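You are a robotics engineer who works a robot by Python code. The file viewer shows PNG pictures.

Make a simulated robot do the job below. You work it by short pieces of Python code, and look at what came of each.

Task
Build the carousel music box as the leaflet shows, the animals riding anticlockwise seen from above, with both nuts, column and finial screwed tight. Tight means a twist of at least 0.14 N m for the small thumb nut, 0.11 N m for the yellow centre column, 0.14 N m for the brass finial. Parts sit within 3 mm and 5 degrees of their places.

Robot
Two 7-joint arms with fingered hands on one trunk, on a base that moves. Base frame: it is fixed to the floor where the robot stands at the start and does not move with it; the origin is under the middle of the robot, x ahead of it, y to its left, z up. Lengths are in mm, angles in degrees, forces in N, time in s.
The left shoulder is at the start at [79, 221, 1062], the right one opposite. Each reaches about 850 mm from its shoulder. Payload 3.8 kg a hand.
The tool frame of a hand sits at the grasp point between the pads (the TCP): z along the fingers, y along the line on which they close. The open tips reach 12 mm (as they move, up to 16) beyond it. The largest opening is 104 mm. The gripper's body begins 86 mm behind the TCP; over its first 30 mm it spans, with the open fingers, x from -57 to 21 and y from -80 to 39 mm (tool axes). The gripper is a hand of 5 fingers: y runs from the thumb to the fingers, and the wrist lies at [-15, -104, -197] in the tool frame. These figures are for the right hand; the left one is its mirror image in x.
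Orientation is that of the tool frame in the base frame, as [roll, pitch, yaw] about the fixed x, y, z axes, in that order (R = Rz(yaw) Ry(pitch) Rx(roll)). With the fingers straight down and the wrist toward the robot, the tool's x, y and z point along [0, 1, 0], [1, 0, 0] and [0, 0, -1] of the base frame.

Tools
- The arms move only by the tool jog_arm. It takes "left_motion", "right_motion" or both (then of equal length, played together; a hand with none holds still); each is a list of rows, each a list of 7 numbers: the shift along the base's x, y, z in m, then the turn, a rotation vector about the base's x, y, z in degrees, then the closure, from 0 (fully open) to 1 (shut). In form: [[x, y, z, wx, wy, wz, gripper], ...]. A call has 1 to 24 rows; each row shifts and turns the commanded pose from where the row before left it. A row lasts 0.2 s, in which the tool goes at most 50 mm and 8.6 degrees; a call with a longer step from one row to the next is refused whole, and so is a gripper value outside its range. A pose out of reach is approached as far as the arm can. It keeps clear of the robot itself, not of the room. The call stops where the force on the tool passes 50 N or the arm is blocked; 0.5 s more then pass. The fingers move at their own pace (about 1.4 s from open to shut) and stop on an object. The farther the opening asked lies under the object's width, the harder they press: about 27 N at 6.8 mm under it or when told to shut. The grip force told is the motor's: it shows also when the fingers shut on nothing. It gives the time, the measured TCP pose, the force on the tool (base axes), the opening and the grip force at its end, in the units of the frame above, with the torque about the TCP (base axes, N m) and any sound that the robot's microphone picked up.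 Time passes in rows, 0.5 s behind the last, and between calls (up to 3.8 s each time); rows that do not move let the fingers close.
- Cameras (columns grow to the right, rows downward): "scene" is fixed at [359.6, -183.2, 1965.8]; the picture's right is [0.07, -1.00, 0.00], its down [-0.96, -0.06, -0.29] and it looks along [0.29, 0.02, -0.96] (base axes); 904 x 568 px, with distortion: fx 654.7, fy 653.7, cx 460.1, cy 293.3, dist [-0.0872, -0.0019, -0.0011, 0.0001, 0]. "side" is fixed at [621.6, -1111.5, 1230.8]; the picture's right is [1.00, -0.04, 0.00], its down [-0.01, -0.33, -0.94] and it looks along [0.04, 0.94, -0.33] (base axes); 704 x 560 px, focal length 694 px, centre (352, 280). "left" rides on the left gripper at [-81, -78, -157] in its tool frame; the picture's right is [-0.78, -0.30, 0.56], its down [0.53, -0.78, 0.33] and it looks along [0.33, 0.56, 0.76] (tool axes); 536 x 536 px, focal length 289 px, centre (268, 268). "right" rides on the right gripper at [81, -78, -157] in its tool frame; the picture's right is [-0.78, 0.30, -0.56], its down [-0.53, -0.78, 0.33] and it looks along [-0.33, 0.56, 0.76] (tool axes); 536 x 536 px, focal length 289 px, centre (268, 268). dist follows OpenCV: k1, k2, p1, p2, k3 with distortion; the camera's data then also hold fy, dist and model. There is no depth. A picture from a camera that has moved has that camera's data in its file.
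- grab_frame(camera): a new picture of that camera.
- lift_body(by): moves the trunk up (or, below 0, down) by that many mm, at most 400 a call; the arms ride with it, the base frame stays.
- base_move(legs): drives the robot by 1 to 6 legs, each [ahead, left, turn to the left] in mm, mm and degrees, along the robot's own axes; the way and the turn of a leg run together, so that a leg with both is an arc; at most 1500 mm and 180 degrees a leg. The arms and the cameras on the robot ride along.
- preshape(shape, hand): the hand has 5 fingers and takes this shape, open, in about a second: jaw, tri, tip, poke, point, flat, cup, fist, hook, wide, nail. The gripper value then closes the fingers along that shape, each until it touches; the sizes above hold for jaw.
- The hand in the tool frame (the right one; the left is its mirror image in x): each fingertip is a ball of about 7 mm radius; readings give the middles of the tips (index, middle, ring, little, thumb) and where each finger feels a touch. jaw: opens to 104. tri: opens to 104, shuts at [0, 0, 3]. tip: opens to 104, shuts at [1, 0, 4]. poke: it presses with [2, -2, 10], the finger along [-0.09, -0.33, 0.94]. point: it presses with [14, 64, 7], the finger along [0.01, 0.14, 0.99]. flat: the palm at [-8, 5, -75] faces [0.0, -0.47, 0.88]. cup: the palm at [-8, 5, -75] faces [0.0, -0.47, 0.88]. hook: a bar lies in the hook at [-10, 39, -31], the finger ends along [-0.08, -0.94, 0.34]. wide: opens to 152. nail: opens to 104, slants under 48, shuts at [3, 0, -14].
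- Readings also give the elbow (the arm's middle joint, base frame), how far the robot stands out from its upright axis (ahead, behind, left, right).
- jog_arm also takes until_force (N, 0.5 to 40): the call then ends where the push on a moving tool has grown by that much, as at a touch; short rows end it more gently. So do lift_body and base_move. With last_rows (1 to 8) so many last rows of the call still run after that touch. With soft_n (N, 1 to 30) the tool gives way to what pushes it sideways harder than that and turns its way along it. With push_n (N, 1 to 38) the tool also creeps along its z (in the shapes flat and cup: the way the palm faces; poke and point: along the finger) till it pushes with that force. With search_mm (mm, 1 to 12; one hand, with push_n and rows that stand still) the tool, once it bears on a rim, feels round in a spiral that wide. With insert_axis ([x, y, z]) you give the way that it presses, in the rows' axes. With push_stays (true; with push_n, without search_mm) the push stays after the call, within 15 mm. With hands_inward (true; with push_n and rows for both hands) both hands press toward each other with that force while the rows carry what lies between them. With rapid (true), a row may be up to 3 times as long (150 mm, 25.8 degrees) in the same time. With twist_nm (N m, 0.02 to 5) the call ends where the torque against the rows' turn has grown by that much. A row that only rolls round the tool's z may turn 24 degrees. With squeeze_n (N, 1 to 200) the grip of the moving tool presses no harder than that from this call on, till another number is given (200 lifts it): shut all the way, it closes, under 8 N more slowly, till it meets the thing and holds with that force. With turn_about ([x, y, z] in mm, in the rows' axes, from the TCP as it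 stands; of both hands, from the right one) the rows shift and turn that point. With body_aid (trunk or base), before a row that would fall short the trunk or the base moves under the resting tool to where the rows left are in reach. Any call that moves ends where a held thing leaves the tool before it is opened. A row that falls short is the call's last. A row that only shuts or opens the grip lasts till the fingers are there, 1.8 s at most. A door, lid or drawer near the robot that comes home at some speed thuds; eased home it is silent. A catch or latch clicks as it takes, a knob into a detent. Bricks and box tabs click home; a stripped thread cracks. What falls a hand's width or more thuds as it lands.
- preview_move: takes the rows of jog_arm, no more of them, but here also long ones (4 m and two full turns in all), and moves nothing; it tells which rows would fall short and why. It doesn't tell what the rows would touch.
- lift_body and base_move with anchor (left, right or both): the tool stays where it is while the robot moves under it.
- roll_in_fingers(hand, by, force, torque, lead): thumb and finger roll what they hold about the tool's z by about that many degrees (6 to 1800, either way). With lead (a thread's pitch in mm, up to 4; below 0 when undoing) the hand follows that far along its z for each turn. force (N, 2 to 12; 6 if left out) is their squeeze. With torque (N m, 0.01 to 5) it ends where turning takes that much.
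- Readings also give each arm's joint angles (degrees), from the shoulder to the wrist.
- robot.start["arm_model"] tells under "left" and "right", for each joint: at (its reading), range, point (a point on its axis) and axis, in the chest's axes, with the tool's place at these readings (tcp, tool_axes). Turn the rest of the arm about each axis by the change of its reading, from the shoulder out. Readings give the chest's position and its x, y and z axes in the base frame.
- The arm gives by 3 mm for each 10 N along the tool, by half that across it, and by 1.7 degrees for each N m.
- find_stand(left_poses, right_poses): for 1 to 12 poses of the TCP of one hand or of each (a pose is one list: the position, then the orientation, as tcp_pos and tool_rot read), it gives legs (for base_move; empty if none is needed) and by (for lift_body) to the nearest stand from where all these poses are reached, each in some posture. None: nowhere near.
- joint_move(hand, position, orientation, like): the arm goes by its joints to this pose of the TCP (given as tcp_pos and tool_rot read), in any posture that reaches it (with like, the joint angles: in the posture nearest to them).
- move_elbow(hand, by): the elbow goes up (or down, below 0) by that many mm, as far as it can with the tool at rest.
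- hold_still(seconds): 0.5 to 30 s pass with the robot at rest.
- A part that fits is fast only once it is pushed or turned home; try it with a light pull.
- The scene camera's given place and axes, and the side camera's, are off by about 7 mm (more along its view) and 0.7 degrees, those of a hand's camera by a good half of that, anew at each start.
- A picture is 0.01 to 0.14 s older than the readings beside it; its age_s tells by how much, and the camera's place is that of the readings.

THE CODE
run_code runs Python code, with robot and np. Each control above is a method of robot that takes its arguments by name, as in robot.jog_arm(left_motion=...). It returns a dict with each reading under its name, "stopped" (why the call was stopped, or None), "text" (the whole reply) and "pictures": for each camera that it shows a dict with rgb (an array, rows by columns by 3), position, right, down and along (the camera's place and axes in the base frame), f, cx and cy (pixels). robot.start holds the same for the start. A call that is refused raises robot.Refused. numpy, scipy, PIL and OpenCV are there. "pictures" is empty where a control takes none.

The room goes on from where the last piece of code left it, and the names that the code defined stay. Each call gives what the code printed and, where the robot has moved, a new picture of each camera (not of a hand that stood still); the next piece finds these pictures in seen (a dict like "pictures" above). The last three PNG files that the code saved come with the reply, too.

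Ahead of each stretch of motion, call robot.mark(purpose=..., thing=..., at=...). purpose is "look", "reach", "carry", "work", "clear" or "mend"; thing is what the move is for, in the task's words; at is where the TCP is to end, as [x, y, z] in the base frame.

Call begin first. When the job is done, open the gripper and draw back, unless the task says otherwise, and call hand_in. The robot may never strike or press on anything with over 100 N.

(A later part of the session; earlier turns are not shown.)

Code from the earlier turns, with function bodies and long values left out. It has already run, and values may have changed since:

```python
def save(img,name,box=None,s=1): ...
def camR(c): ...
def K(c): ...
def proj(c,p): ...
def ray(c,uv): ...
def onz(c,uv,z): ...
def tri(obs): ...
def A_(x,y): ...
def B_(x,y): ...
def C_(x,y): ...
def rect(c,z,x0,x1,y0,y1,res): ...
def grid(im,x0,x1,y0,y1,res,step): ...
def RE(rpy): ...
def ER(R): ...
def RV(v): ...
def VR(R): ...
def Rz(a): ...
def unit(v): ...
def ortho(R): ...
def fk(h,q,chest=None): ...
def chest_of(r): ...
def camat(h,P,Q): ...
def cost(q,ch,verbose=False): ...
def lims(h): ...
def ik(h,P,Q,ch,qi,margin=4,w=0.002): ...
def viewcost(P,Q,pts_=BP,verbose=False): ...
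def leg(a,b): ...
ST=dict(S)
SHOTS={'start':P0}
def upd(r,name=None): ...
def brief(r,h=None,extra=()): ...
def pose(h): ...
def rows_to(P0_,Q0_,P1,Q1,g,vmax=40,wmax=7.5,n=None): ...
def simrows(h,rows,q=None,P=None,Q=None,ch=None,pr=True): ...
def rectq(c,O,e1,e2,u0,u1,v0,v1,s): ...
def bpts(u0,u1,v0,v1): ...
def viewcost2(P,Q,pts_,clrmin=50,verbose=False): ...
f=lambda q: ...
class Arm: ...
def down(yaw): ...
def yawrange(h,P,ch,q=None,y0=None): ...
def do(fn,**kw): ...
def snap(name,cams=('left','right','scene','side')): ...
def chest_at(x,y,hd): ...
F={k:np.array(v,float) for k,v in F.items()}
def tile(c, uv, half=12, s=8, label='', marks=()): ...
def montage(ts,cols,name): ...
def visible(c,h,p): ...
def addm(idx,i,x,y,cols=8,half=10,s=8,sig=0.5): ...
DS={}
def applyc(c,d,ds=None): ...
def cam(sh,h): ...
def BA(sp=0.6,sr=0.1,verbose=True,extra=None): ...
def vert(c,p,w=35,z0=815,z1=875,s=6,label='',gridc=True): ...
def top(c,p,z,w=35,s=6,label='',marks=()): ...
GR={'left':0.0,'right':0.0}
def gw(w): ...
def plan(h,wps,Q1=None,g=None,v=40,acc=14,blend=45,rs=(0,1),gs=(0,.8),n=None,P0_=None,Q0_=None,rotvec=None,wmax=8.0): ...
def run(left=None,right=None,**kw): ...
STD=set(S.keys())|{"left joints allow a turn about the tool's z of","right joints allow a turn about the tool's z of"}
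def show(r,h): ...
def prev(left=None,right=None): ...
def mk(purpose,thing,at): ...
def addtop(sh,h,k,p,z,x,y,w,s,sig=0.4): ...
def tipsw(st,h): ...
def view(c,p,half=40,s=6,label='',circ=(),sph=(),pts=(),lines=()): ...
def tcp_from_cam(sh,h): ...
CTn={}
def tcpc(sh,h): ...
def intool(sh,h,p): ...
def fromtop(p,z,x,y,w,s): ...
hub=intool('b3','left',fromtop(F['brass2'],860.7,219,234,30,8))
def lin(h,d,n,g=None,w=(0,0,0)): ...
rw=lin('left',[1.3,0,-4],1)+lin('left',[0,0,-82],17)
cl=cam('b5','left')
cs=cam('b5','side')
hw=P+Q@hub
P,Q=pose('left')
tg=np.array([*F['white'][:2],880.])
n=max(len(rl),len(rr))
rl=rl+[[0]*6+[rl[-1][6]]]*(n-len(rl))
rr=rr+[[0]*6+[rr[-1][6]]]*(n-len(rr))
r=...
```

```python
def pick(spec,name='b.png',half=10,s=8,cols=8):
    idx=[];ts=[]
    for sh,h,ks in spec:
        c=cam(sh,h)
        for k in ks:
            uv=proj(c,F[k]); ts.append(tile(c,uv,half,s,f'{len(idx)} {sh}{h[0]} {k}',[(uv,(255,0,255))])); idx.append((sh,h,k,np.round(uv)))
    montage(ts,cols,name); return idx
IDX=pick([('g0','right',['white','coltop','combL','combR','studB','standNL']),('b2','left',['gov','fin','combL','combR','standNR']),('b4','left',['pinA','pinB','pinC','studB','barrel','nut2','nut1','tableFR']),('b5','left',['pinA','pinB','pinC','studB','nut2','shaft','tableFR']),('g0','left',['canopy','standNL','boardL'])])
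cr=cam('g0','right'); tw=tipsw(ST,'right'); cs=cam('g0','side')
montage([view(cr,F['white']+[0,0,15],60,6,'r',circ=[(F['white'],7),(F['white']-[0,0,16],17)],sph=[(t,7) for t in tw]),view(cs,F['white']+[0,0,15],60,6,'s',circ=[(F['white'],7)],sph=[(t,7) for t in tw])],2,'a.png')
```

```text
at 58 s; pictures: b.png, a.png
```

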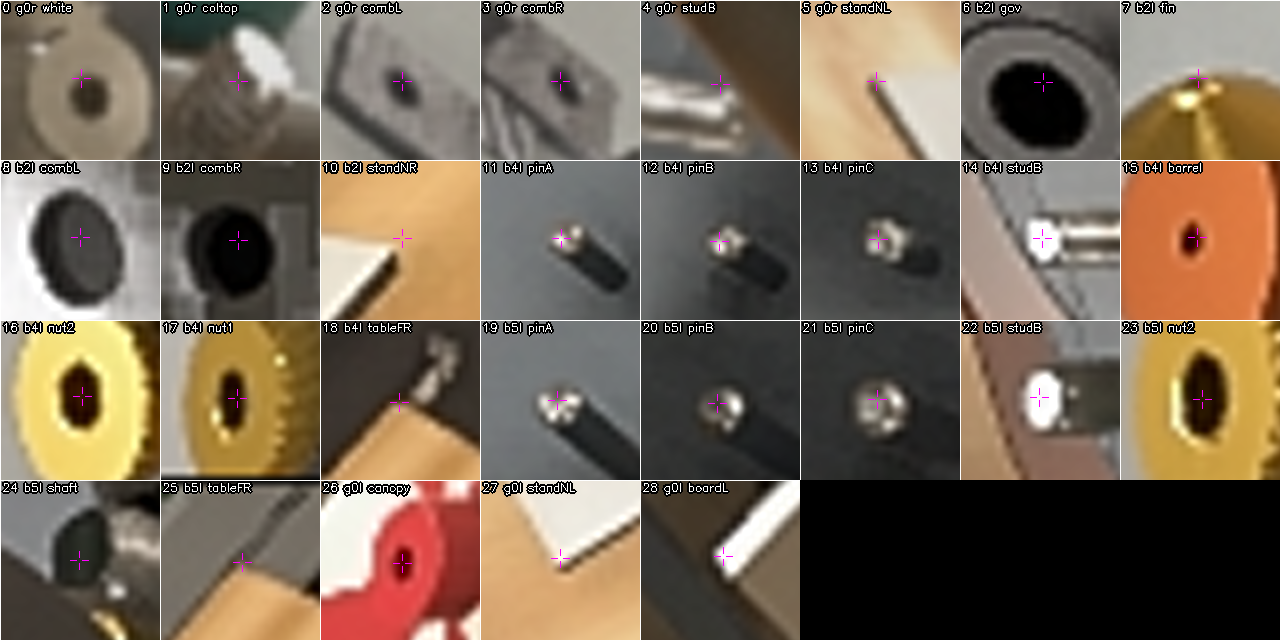

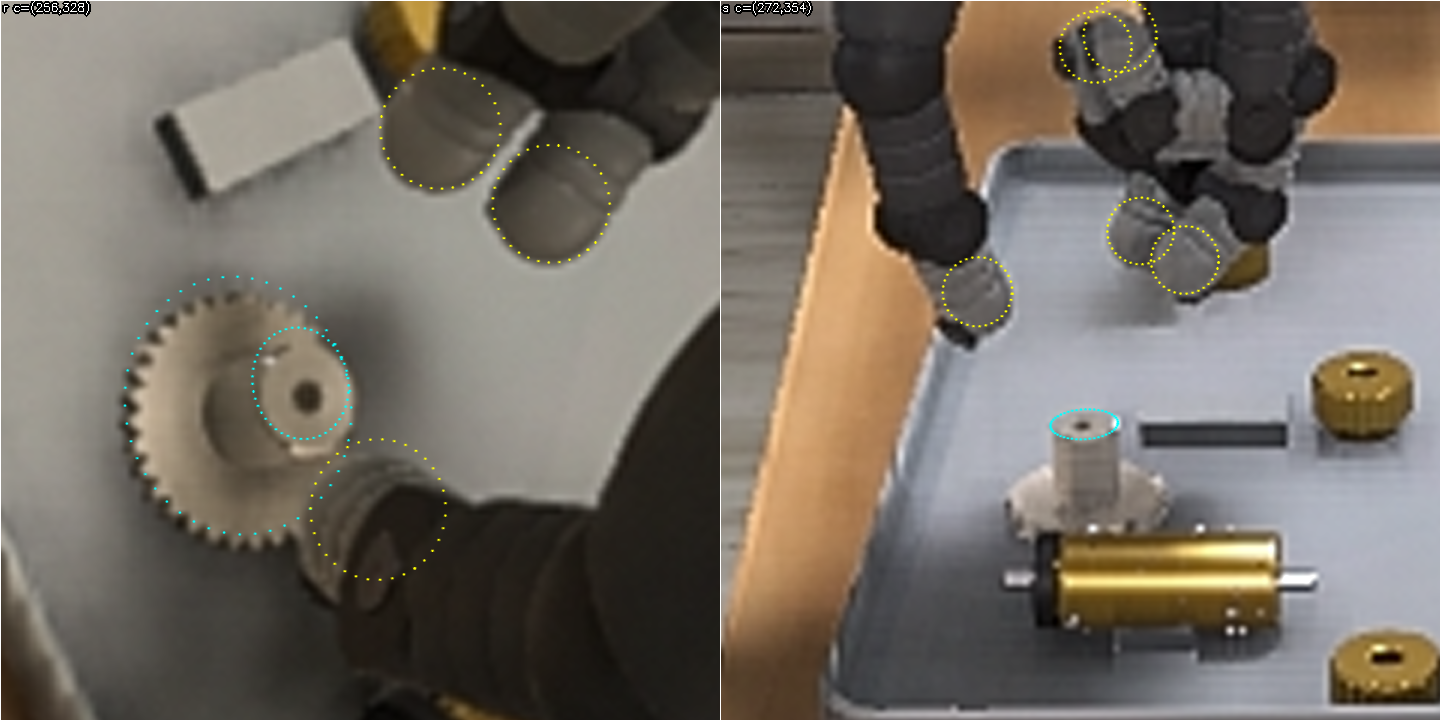

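```python
for i,(x,y) in {0:(88,97),1:(262,60),2:(403,88),3:(563,86),5:(870,77),6:(1040,104),8:(77,248),9:(231,251),10:(397,254),11:(564,237),12:(723,241),13:(882,239),14:(1043,237),15:(1191,239),16:(80,396),17:(231,402),18:(400,403),19:(558,405),20:(720,407),21:(880,408),22:(1043,398),23:(1202,395),24:(81,548),25:(242,570),26:(402,563),27:(561,568),28:(724,570)}.items(): addm(IDX,i,x,y,sig=0.45)
# use the TCP reading as a second, independent measure of the hand's place
def BA2(**k):
    def extra(C,D,P):
        o=[]
        for v,d in D.items():
            if 'st' in SHOTS[v[0]]:
                Pc,_=tcp_from_cam(*v); o.append((Pc+d[:3]-np.array(SHOTS[v[0]]['st'][v[1]+'_tcp_pos']))/0.9)
        return np.concatenate(o)
    return BA(sp=0.9,sr=0.1,extra=extra,**k)
BA2(verbose=2)
P,Q=tcpc('g0','right'); print(P, F['white'])
```

```text
left [-0.37 -2.18 -4.28  0.09  0.14  0.07] +- [1.19 1.09 1.56 0.07 0.08 0.07]
right [-4.47 -0.68  2.87 -0.09  0.19  0.12] +- [1.4  1.15 1.66 0.12 0.11 0.11]
scene [ 2.55 -0.93 -8.8  -0.31 -0.57  0.15] +- [2.86 3.22 2.45 0.16 0.14 0.08]
side [ 2.32 -0.49 -2.92  0.14  0.06  0.07] +- [1.55 2.24 1.92 0.11 0.09 0.13]
rms 0.48 big [(('start', 'scene', 'fin'), array([ 0.7, -2. ])), (('start', 'scene', 'tableFR'), array([-1.8,  0.4])), (('start', 'side', 'standNL'), array([-1.7,  0.6]))]
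('b0', 'left') [-0.05  0.95 -0.26 -0.   -0.02 -0.03]
('b2', 'left') [ 0.16 -0.23  0.36 -0.03 -0.01 -0.02]
('b4', 'left') [ 0.18  0.84 -0.13 -0.04  0.    0.  ]
('b5', 'left') [-0.16  0.21  0.56 -0.   -0.03 -0.01]
('g0', 'left') [ 0.15 -0.13  0.65 -0.   -0.02  0.01]
('g0', 'right') [ 0.86  0.55 -0.35  0.   -0.03 -0.03]
('leaf1', 'left') [ 0.09 -0.08 -0.65 -0.   -0.03 -0.01]
('s1', 'left') [ 0.61 -0.07  0.18  0.01 -0.    0.03]
('s1', 'right') [-0.46  0.92 -0.    0.04  0.02  0.02]
('start', 'left') [-0.23 -0.02  0.42  0.01  0.02  0.01]
('start', 'right') [-0.02  0.09 -0.14 -0.01  0.02  0.04]
('w1', 'left') [-0.17  0.2   0.48  0.07  0.04  0.  ]
('w2', 'left') [ 0.23  0.47  0.11  0.05 -0.01 -0.07]
('w3', 'left') [-0.28  0.5   0.12 -0.08 -0.01  0.04]
('w4', 'left') [-0.25 -0.27 -0.02  0.03  0.02  0.04]
barrel [ 687.04 -367.72  842.96] [0.92 0.78 1.96]
boardL [ 947.51  -36.56 1082.98] [0.98 0.68 2.  ]
boardR [1011.35 -451.86 1083.13] [1.37 1.3  2.15]
brass [ 810.11 -204.3   861.12] [1.05 0.83 2.13]
canopy [680.64 326.6  866.9 ] [1.11 1.79 2.42]
coltop [ 578.41 -205.14  972.1 ] [0.92 0.8  1.91]
combL [ 732.99 -221.51  828.19] [0.87 0.74 2.  ]
combR [ 764.56 -260.22  827.65] [0.88 0.72 2.01]
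fin [ 822.44 -387.49  856.75] [0.92 0.77 1.99]
gov [ 716.78 -310.1   848.91] [0.88 0.75 2.02]
nut1 [ 612.66 -289.37  836.83] [0.9  0.81 1.97]
nut2 [ 618.12 -414.56  837.2 ] [0.91 1.03 2.02]
pinA [ 703.75 -614.71  860.43] [0.96 0.81 2.  ]
pinB [ 681.19 -604.32  860.53] [0.95 0.81 2.  ]
pinC [ 641.12 -607.65  860.36] [0.93 0.81 1.98]
shaft [ 679.99 -565.69  909.66] [1.01 0.9  2.  ]
standNL [907.03 -43.37 820.26] [1.23 0.89 2.29]
standNR [ 969.4  -457.77  821.56] [0.97 0.78 2.03]
studB [ 652.48 -500.89  869.97] [0.93 0.96 2.02]
studF [ 702.65 -499.49  869.81] [1.02 1.09 2.06]
tableFR [1195.72 -752.5   818.32] [1.72 0.97 2.44]
tableNL [454.85 458.81 815.73] [1.61 2.86 3.33]
white [ 554.49 -326.32  843.14] [0.98 0.81 2.  ]
[ 552.69 -324.13  880.62] [ 554.49 -326.32  843.14]
at 58 s; pictures: none, as the robot has not moved
```

```python
EST={'right':[tcpc('g0','right')[0],0.25],'left':[tcpc('g0','left')[0],0.3]}
def pose(h): return EST[h][0].copy(),RE(ST[h+'_tool_rot'])
def fuse(h,z,var):
    P,v=EST[h]; k=v/(v+var); EST[h]=[P+k*(np.array(z)-P),v*(1-k)]
def resetest(h): EST[h]=[np.array(ST[h+'_tcp_pos'],float),0.8]
def run(left=None,right=None,**kw):
    n=max(len(left or []),len(right or [])); R={}
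    for h,rw in(('left',left),('right',right)):
        if rw: R[h]=list(rw)+[[0,0,0,0,0,0,rw[-1][6]]]*(n-len(rw))
    for i in range(0,n,24):
        r=do('jog_arm',**{h+'_motion':R[h][i:i+24] for h in R},**kw)
        for h in R:
            rw=np.array(R[h][i:i+24]); GR[h]=float(rw[-1][6]); d=rw[:,:3].sum(0)*1000; turn=np.abs(rw[:,3:6]).sum()
            pred=EST[h][0]+d
            if r['stopped'] or any(k in kw for k in('push_n','soft_n','turn_about','search_mm')) or np.linalg.norm(pred-r[h+'_tcp_pos'])>4.5: resetest(h)
            elif np.linalg.norm(d)>0.3 or turn>0.5:
                EST[h]=[pred,EST[h][1]+(0.15+0.003*np.linalg.norm(d)+0.01*turn)**2]; fuse(h,r[h+'_tcp_pos'],0.8)
        if r['stopped']: break
    for h in R: show(r,h); print('   est',EST[h][0],round(EST[h][1]**.5,2))
    return r
def show(r,h):
    print(f"t{r['time']} {h}",r[h+'_tcp_pos'],r[h+'_tool_rot'],'F',r[h+'_ft_force'],'M',r[h+'_moment'],'w',r[h+'_width'],'g',r[h+'_grasp_force'],'| stop:',r['stopped'])
    t=r[h+'_fingertips']; print('   tips',t[0],t[1],t[4],'q',r[h+'_joint angles'],'elb',r[h+'_elbow'])
    o='left' if h=='right' else 'right'
    for k,v in r.items():
        if k not in STD and not k.startswith(o) and not k.startswith('stopped in'): print('   *',k,':',v)
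_lastcam={}
def look(name,h,cams=None):
    snap(name,cams or (h,'side','scene')); Pc,_=tcp_from_cam(name,h)
    if h not in _lastcam or np.linalg.norm(_lastcam[h]-Pc)>0.4: fuse(h,Pc,0.8)
    _lastcam[h]=Pc; DS[(name,h)]=np.r_[EST[h][0]-Pc,0,0,0]
    return cam(name,h),cam(name,'side')
Q=down(125); tg=F['white']-Q@np.array([-0.2,1.5,0]); tg[2]=841
rw=plan('right',[tg+[0,0,22],tg],Q,gw(24),v=16,acc=8,blend=10)
r=run(right=rw+[[0]*6+[1.0]],squeeze_n=12)
cr,cs=look('g1','right'); tw=tipsw(ST,'right')
montage([top(cr,F['white'],843.1,30,8,'white'),view(cs,F['white'],30,8,'s',circ=[(F['white'],7),(F['white']-[0,0,16],17)],sph=[(t,7) for t in tw])],2,'a.png')
```

```text
t60.2 right [555.8, -326.4, 841.8] [179.9, -0.1, 125.2] F [0.3, 0.0, 0.8] M [0.01, -0.01, 0.0] w 7.1 g 8.3 | stop: None
   tips [8.7, 11.1, 3.6] [-8.6, 8.1, 4.0] [0.3, -10.6, 2.1] q [57.2, 21.7, -79.0, 115.7, 25.8, -77.1, 52.4] elb [438.6, -727.2, 997.8]
   * right_touch : [[5.1, 6.6, 3.7], [-3.4, 4.5, 3.7], None, None, [0.9, -5.6, 2.7]]
   est [ 553.91 -326.84  841.23] 0.48
at 60 s; pictures: scene, right, side, a.png
```

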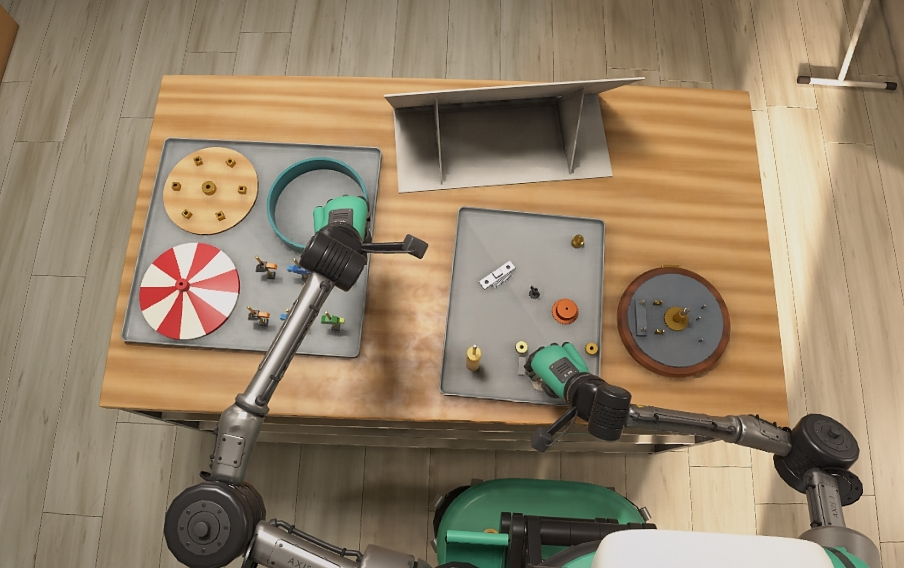

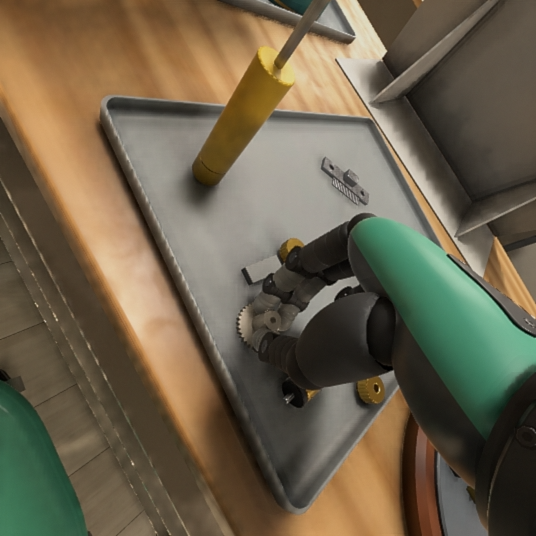

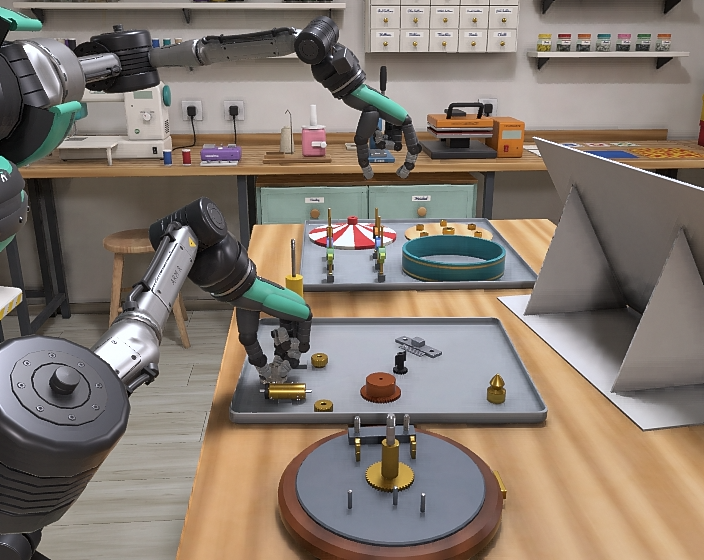

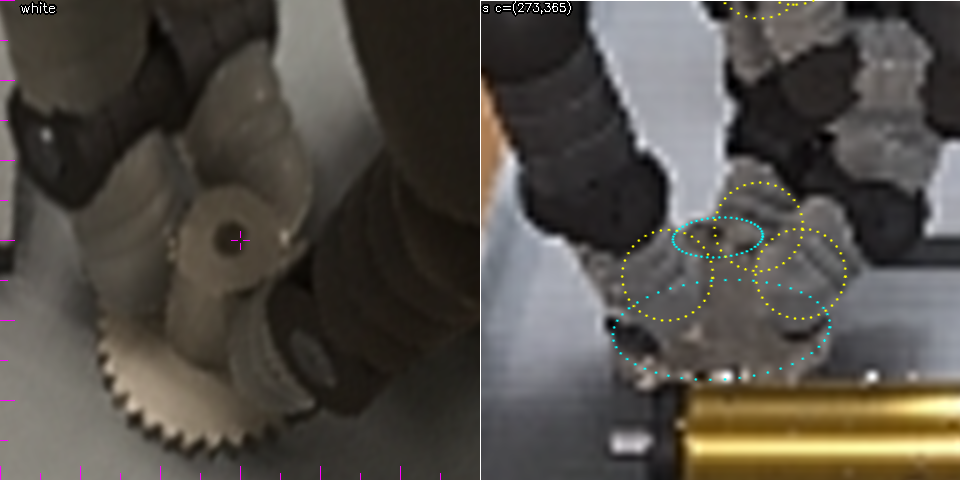

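```python
hub=intool('g1','right',fromtop(F['white'],843.1,230,238,30,8)); print(hub)
Q=down(125); tg=F['pinB']-Q@np.array([hub[0],hub[1],0]); tg[2]=905
mk('carry','white gear',[*tg[:2],860])
P,_=pose('right')
rw=plan('right',[P+[0,0,85],tg+[0,0,45],tg],Q,v=40,acc=12,blend=35); print(len(rw))
if prev(right=rw): r=run(right=rw)
cr,cs=look('g2','right'); P,Q=tcpc('g2','right'); hw=P+Q@hub; print(hw)
PINS=['pinA','pinB','pinC','studF','studB','shaft']
montage([view(cr,F['pinB']+[0,0,15],60,6,'r',circ=[(hw,7),(hw-[0,0,16],17)],pts=[F[k] for k in PINS]),view(cs,F['pinB']+[0,0,15],45,8,'s',circ=[(hw,7),(hw-[0,0,16],17)],pts=[F[k] for k in PINS])],2,'a.png')
```

```text
[ 1.32  1.54 -1.8 ]
13
every row is in reach
t63.3 right [681.0, -606.9, 903.8] [-180.0, 0.2, 124.8] F [-0.6, 0.0, 1.2] M [0.01, -0.02, 0.0] w 5.8 g 11.9 | stop: None
   tips [9.2, 9.9, 4.0] [-9.1, 6.2, 3.7] [0.6, -9.5, 2.8] q [55.2, 60.6, -53.8, 112.1, 65.3, -59.6, 10.7] elb [348.5, -888.5, 1073.8]
   * right_touch : [[6.4, 7.5, 3.2], [-5.5, 4.4, 4.1], None, None, [-0.2, -5.1, 3.0]]
   est [ 680.88 -606.67  904.24] 0.71
[ 681.5  -605.48  905.62]
at 63 s; pictures: scene, right, side, a.png
```

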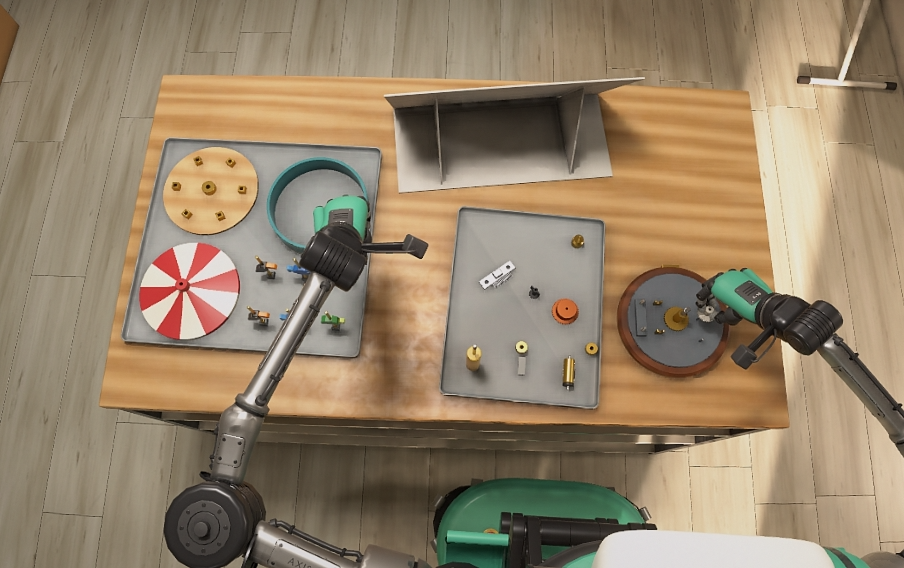

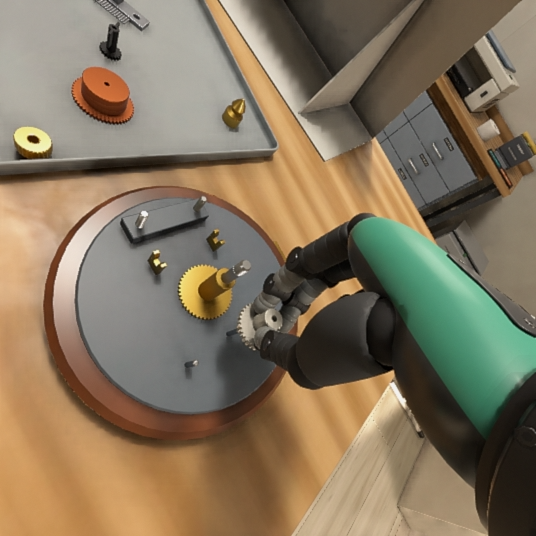

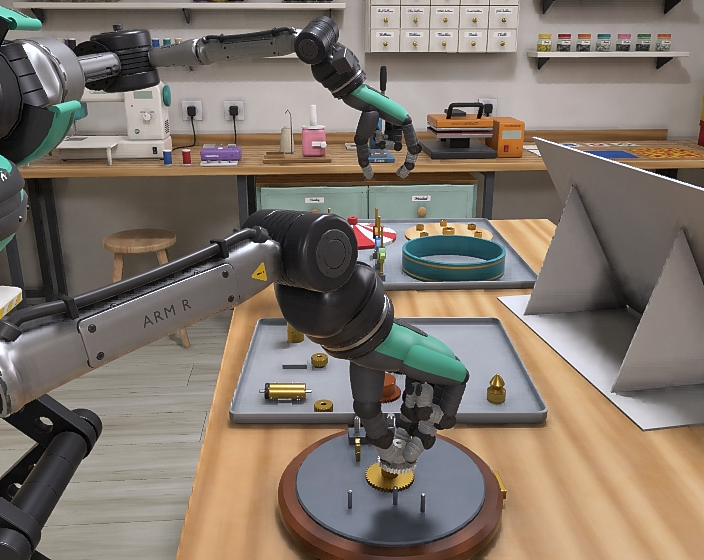

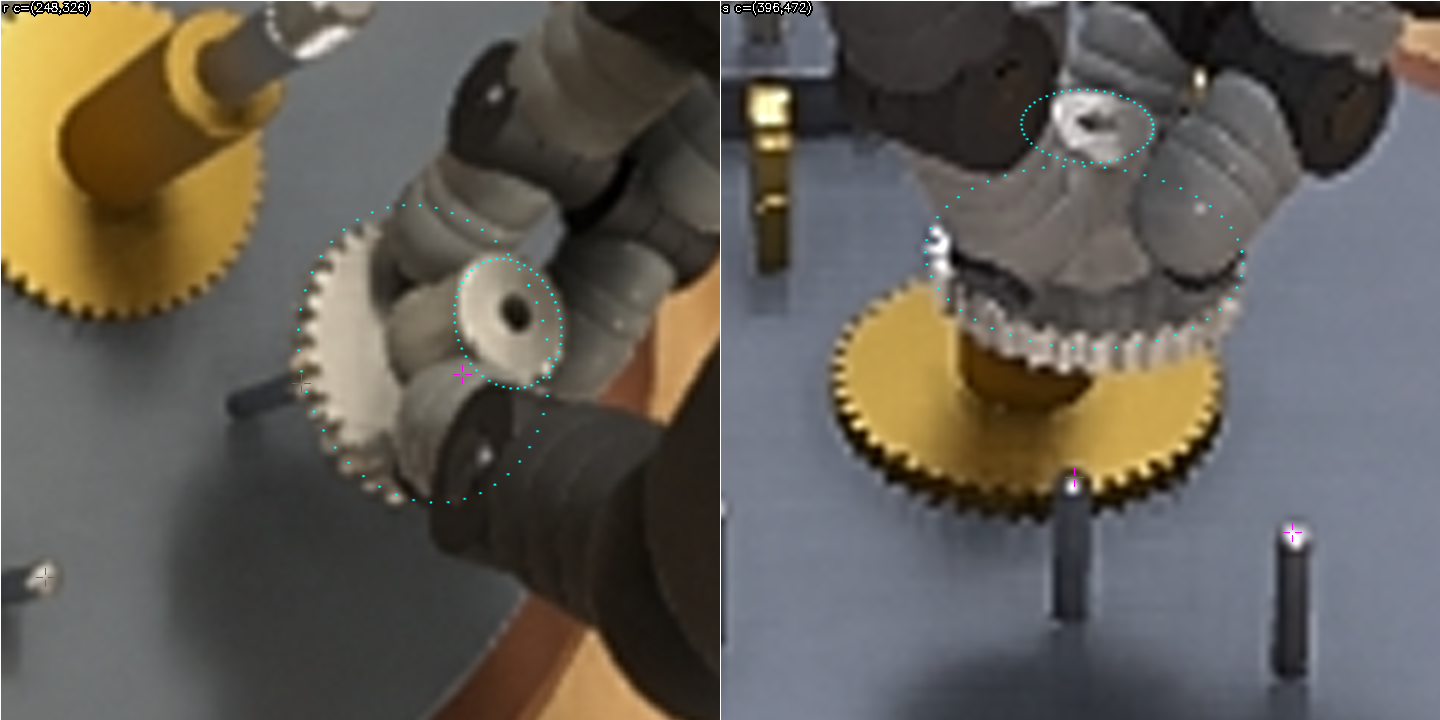

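```python
rw=lin('right',[-0.2,1.1,-10],2)+lin('right',[0,0,-37],9)
r=run(right=rw,until_force=4)
cr,cs=look('g3','right'); P,Q=tcpc('g3','right'); hw=P+Q@hub; print(hw)
montage([view(cr,F['pinB'],60,6,'r',circ=[(hw,7),(hw-[0,0,16],17)],pts=[F[k] for k in PINS]),view(cs,F['pinB'],45,8,'s',circ=[(hw,7),(hw-[0,0,16],17)],pts=[F[k] for k in PINS])],2,'a.png')
```

```text
t66.3 right [681.1, -606.2, 860.4] [179.9, 0.3, 124.8] F [-0.1, -0.8, 1.1] M [0.02, -0.04, -0.01] w 5.0 g 11.8 | stop: stopped in row 11 (right hand): the force on the tool changed by as much as was asked; the commanded pose now lies on the row's line, as far along as the tool got
   tips [9.2, 9.9, 4.0] [-9.1, 6.2, 3.7] [0.1, -10.4, 1.6] q [52.5, 59.9, -57.3, 110.0, 61.6, -54.0, 10.9] elb [350.3, -883.3, 1067.4]
   * right_touch : [[5.4, 6.9, 4.6], [-4.9, 4.5, 5.2], None, None, [0.1, -5.5, 2.8]]
   est [ 681.1 -606.2  860.4] 0.89
[ 680.99 -604.06  862.27]
at 66 s; pictures: scene, right, side, a.png
```

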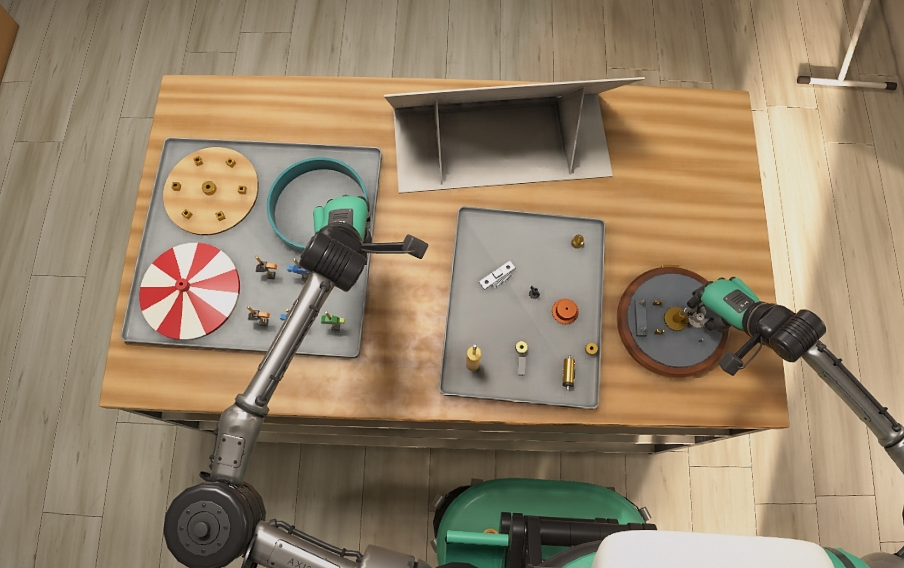

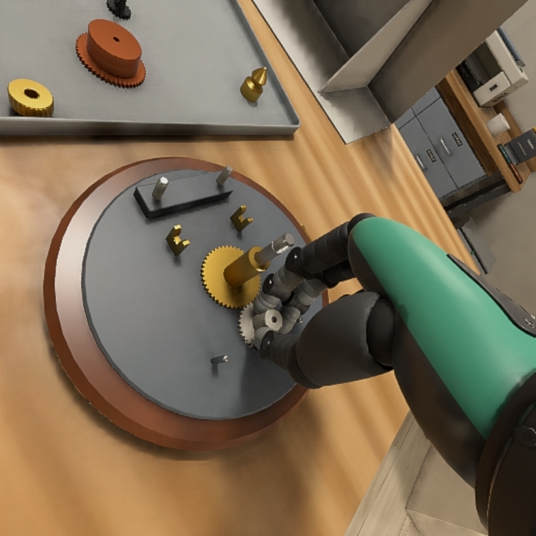

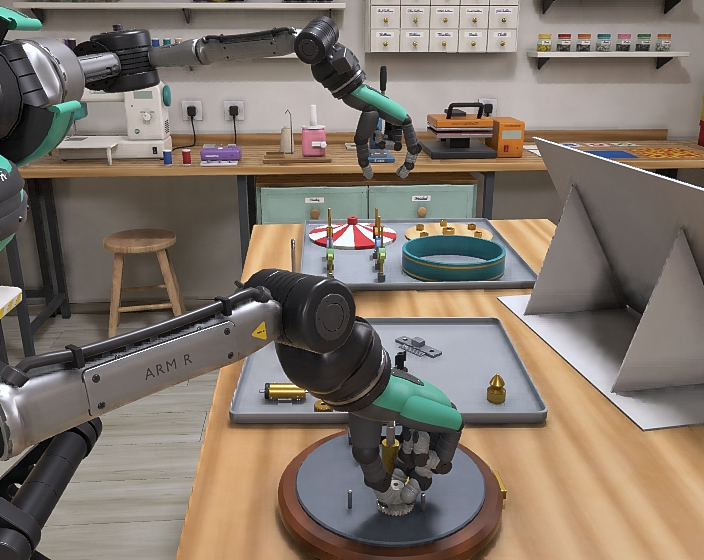

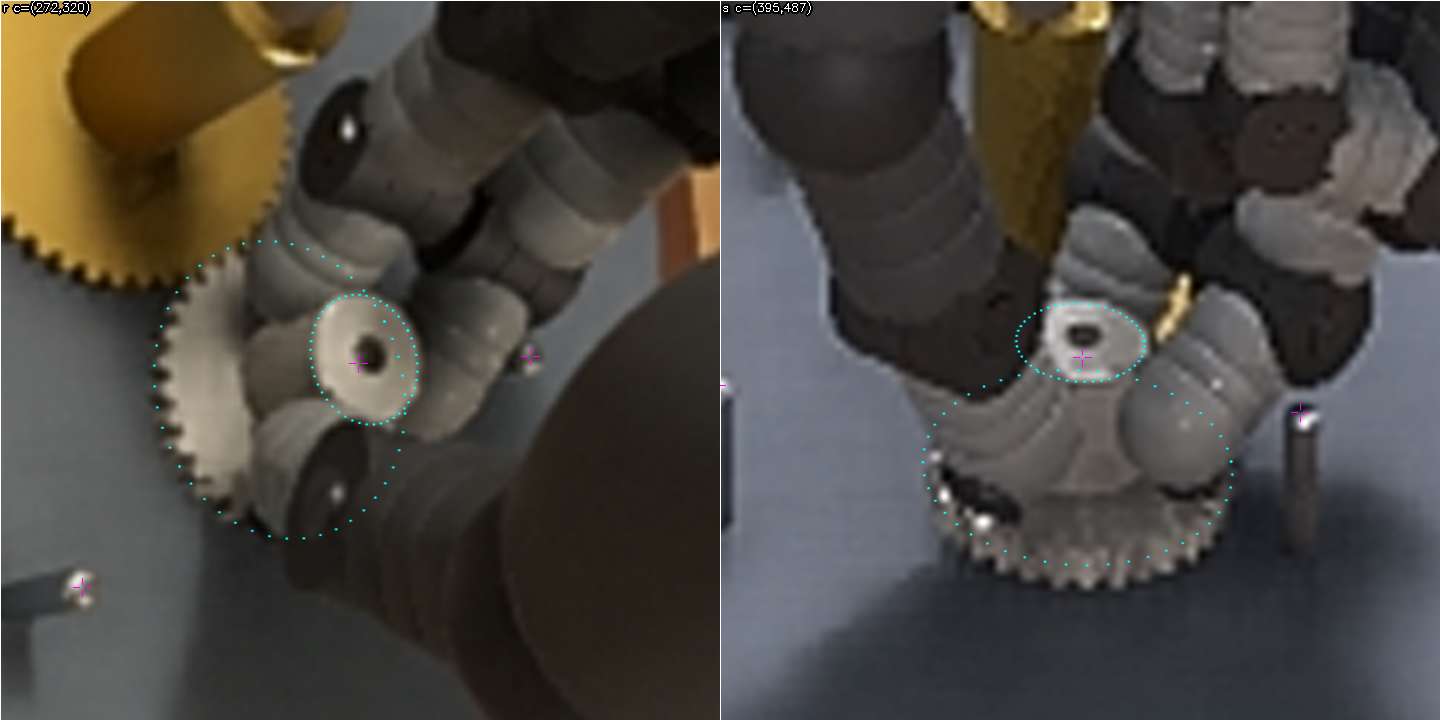

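```python
montage([top(cam('b2','left'),F['gov'],848.9,20,10,'gov b2'),top(cam('b3','left'),F['gov'],848.9,20,10,'gov b3')],2,'b.png')
P,Q=pose('right'); tg=np.array([*F['gov'][:2],885.])
rr=[[0]*6+[gw(19)]]+plan('right',[P+[0,0,95],tg+[0,0,70],tg],down(55),gw(26),v=42,acc=14,rs=(.18,.95),gs=(.3,.9))
for w_ in rr[1:]: w_[6]=min(w_[6],gw(19))
print(len(rr))
ok=prev(right=rr+lin('right',[0,0,-39],1,gw(26)))
```

```text
15
every row is in reach
at 66 s; pictures: scene, side, b.png
```

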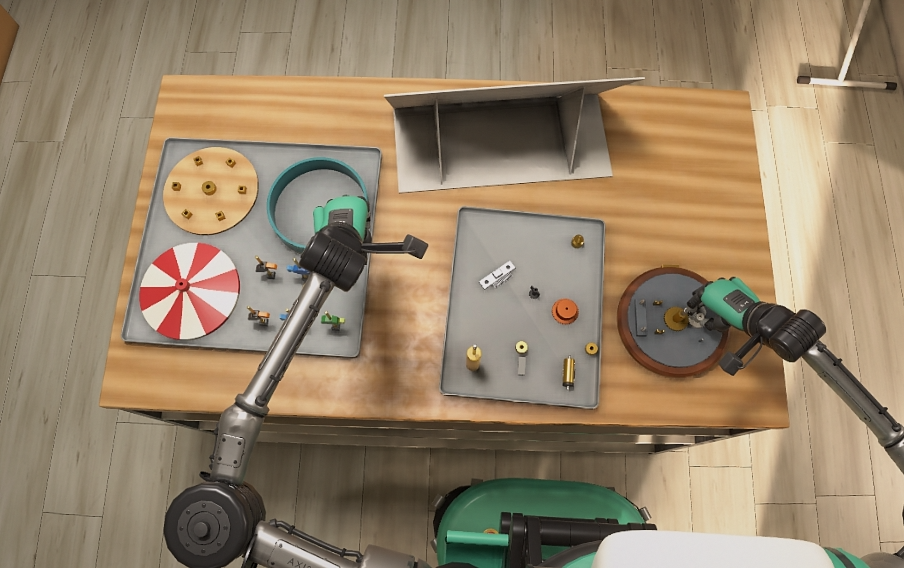

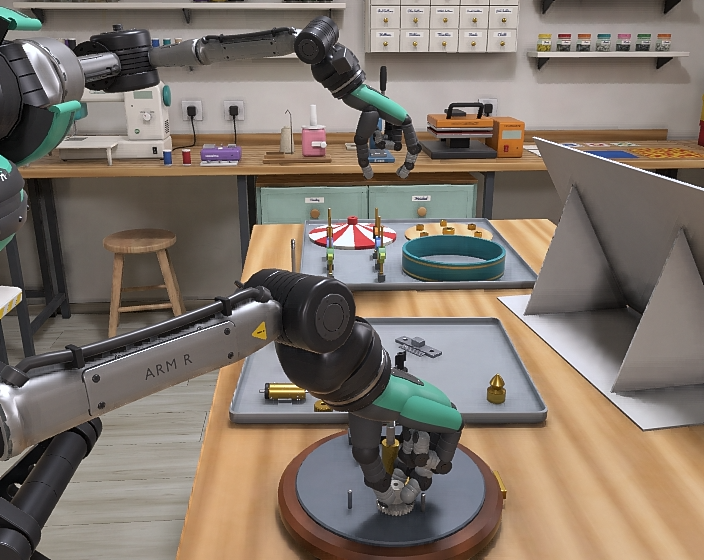

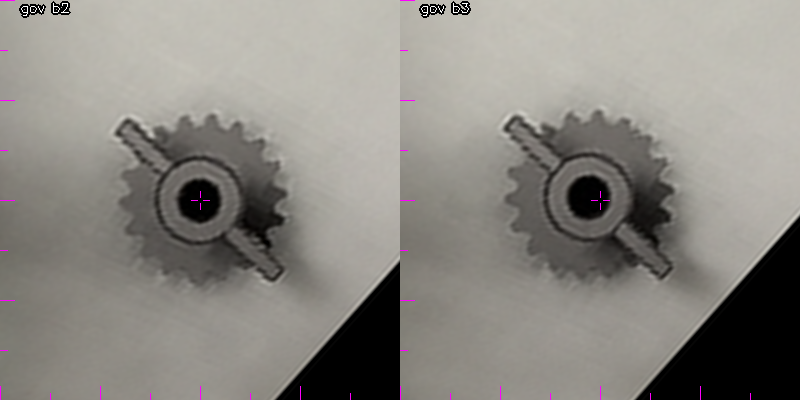

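```python
for yaw in(48,55):
    rr=[[0]*6+[gw(19)]]; GR['right']=gw(19)
    rr+=plan('right',[P+[0,0,95],tg+[0,0,70],tg],down(yaw),gw(26),v=42,acc=14,rs=(.18,.95),gs=(.3,.9))
    if prev(right=rr+lin('right',[0,0,-39],1,gw(26))): break
print(yaw,len(rr))
mk('clear','white gear',P+[0,0,60]); r=run(right=rr[:1])
mk('reach','black governor',[*tg[:2],847]); r=run(right=rr[1:])
cr,cs=look('v0','right'); tw=tipsw(ST,'right')
montage([top(cr,F['gov'],848.9,30,8,'gov'),view(cs,F['gov']+[0,0,15],30,8,'s',circ=[(F['gov'],4.5)],sph=[(t,7) for t in tw]),view(cs,F['pinB'],30,8,'s',pts=[F['pinB']])],3,'a.png')
```

```text
every row is in reach
48 16
t67.8 right [681.6, -605.7, 859.7] [-180.0, 0.2, 124.8] F [-0.2, 0.0, -0.3] M [-0.02, -0.01, -0.03] w 19.7 g 0.0 | stop: None
   tips [8.2, 17.1, 3.2] [-8.5, 16.9, 4.6] [0.6, -17.4, 2.8] q [52.5, 59.9, -57.3, 109.9, 61.6, -54.1, 10.9] elb [350.3, -883.3, 1067.4]
   * right_mean force : [0.11, -0.23, 1.02]
   est [ 680.48 -606.02  860.47] 0.63
t71.4 right [717.8, -309.9, 885.2] [-179.6, 0.0, 48.1] F [0.1, -0.1, 0.0] M [0.02, 0.02, -0.03] w 26.3 g 0.1 | stop: None
   tips [7.5, 20.8, 4.1] [-8.4, 20.6, 4.2] [0.7, -21.9, 3.4] q [82.0, -13.5, -86.6, 55.2, 40.0, -99.9, 108.1] elb [483.2, -547.9, 1104.8]
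   est [ 717.62 -309.94  885.16] 0.81
at 71 s; pictures: scene, right, side, a.png
```

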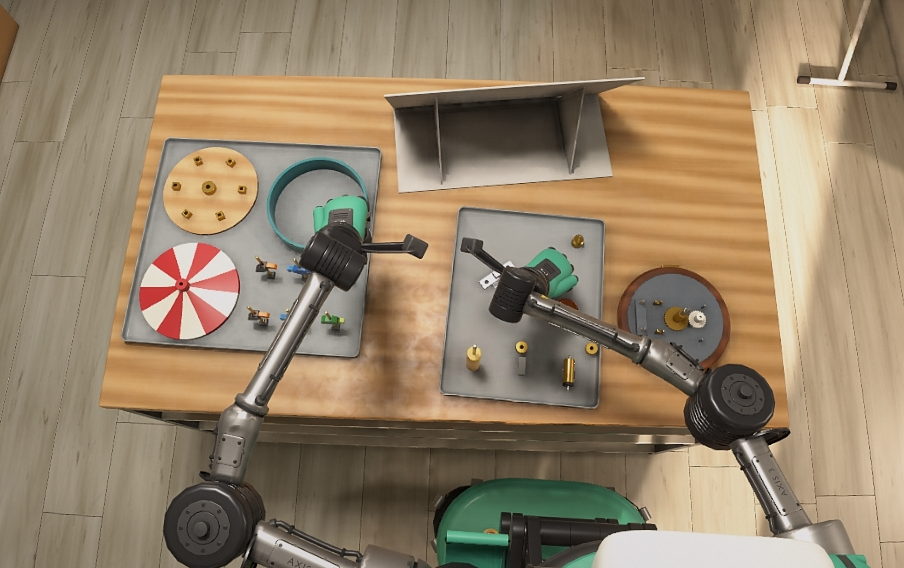

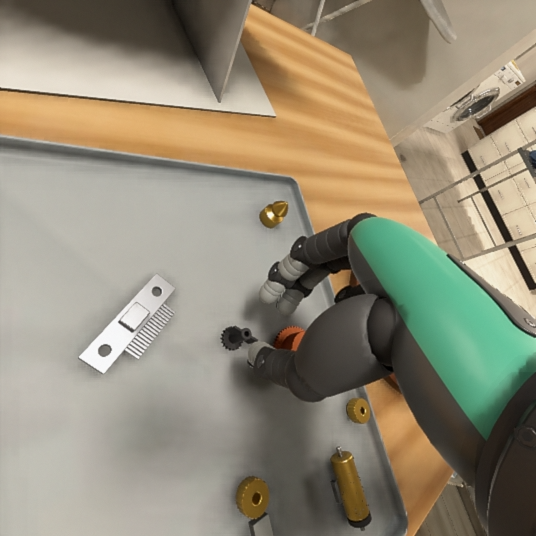

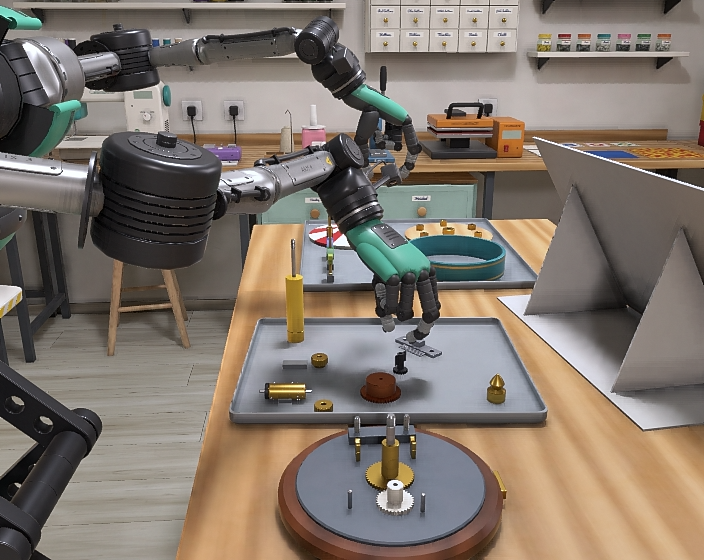

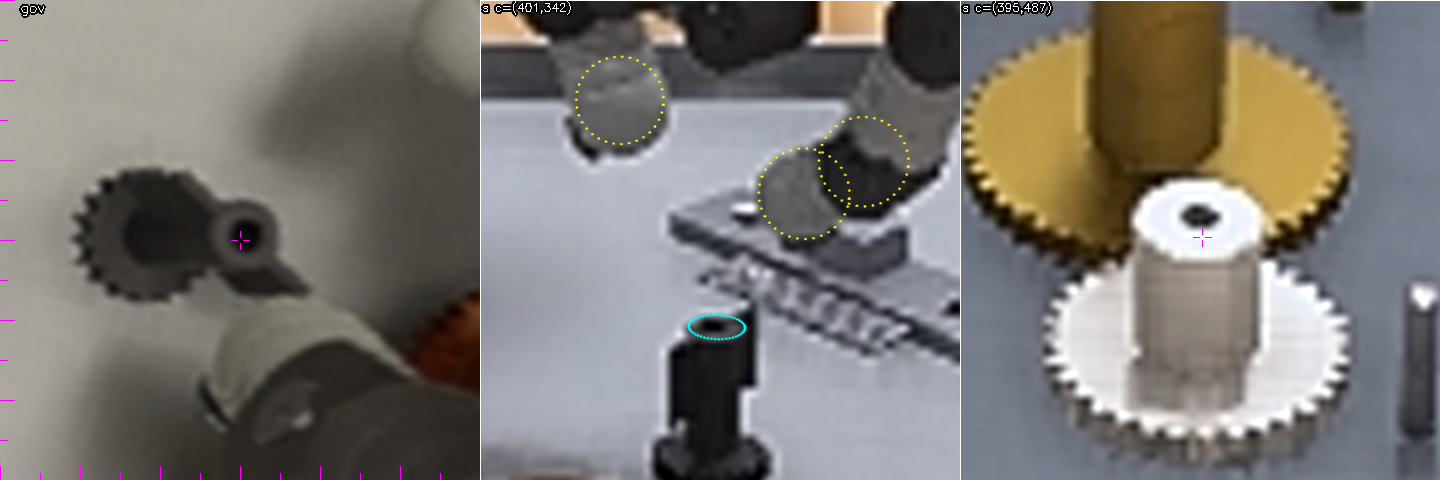

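```python
gv=fromtop(F['gov'],848.9,244,234,30,8)
Q=down(47); tg=gv-Q@np.array([0,1.5,0]); tg[2]=847
rw=plan('right',[tg+[0,0,22],tg],Q,gw(20),v=16,acc=8,blend=10)
r=run(right=rw+[[0]*6+[1.0]],squeeze_n=10)
cr,cs=look('v1','right'); tw=tipsw(ST,'right')
montage([top(cr,F['gov'],848.9,30,8,'gov'),view(cs,F['gov']-[0,0,8],30,8,'s',circ=[(F['gov'],4.5),(F['gov']-[0,0,22],9.5)],sph=[(t,7) for t in tw])],2,'a.png')
```

```text
t74.3 right [714.9, -309.5, 846.2] [179.9, 0.1, 47.0] F [-0.3, 0.9, -0.5] M [-0.02, -0.01, 0.05] w 2.3 g 9.7 | stop: None
   tips [8.1, 7.9, 4.0] [-8.2, 7.1, 4.3] [-0.1, -8.9, 3.1] q [78.2, -15.5, -88.6, 51.1, 37.5, -97.0, 109.9] elb [479.5, -537.3, 1087.5]
   * right_touch : [[9.1, 2.6, 4.0], [-9.5, 2.7, 3.3], None, None, [0.6, -3.9, 2.2]]
   est [ 715.89 -309.55  846.72] 0.53
at 74 s; pictures: scene, right, side, a.png
```

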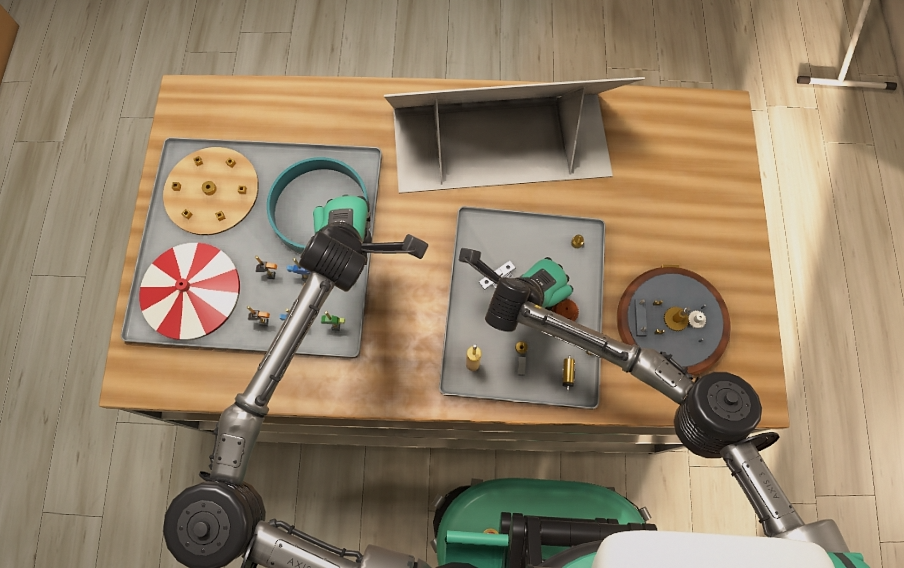

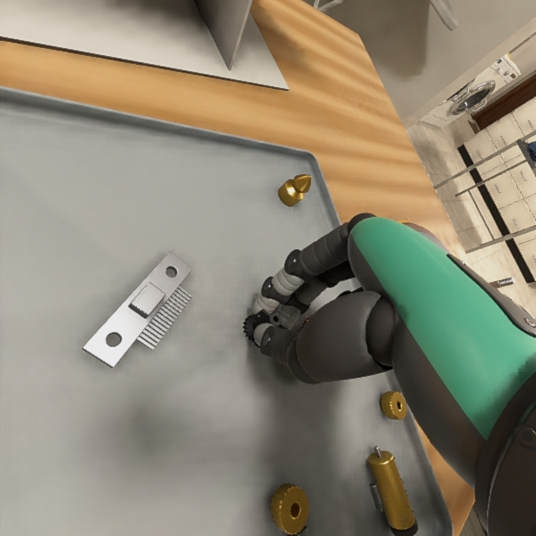

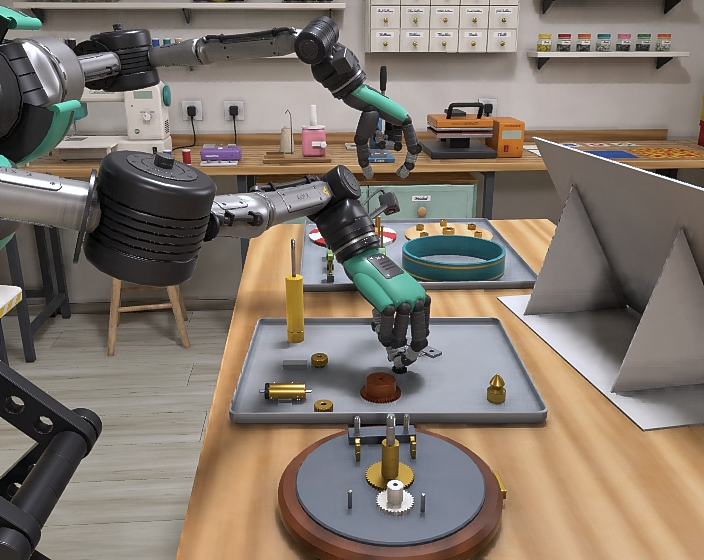

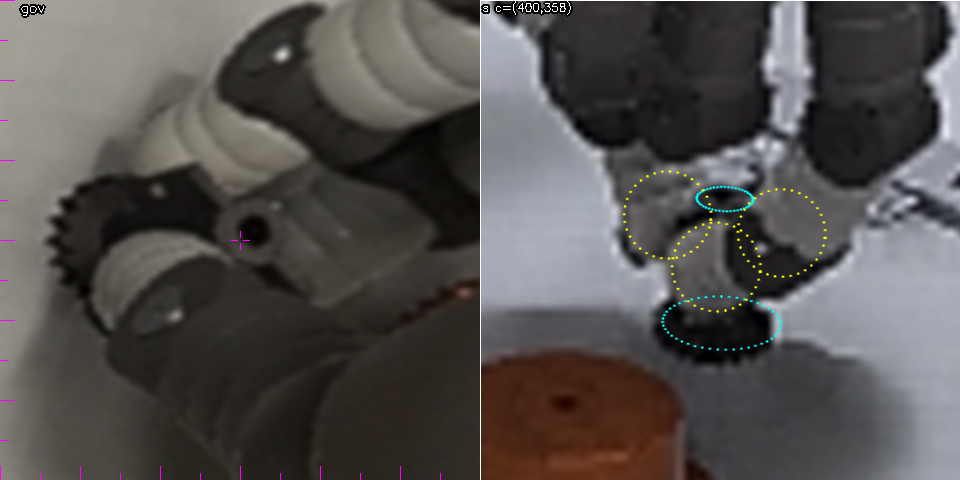

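```python
hub=intool('v1','right',fromtop(F['gov'],848.9,251,230,30,8)); print(hub)
Q=down(145); tg=F['pinA']-Q@np.array([hub[0],hub[1],0]); tg[2]=903
mk('carry','black governor',[*tg[:2],866])
P,_=pose('right')
rw=plan('right',[P+[0,0,100],tg+[0,0,65],tg],Q,v=40,acc=12,blend=35,rs=(.08,.92)); print(len(rw))
if prev(right=rw): r=run(right=rw)
cr,cs=look('v2','right'); P,Q=tcpc('v2','right'); hw=P+Q@hub; print(hw)
montage([view(cr,F['pinA']+[0,0,15],45,8,'r',circ=[(hw,4.5),(hw-[0,0,22],9.5)],pts=[F[k] for k in PINS]),view(cs,F['pinA']+[0,0,15],45,8,'s',circ=[(hw,4.5),(hw-[0,0,22],9.5)],pts=[F[k] for k in PINS])],2,'a.png')
```

```text
[ 0.13  2.91 -2.03]
17
every row is in reach
t78.2 right [701.3, -617.6, 903.5] [179.8, -0.2, 145.0] F [0.5, -0.2, -0.2] M [-0.01, -0.03, 0.0] w 1.9 g 9.9 | stop: None
   tips [9.5, 7.2, 4.7] [-9.3, 5.2, 3.9] [-0.1, -9.3, 2.7] q [79.7, 61.4, -80.5, 99.0, 95.4, -51.0, -23.5] elb [375.0, -887.6, 1125.1]
   * right_touch : [[8.8, 2.4, 2.4], [-7.5, 1.5, 4.3], None, None, [0.3, -2.6, 3.5]]
   est [ 701.43 -617.53  903.42] 0.82
[ 702.38 -615.62  905.5 ]
at 78 s; pictures: scene, right, side, a.png
```

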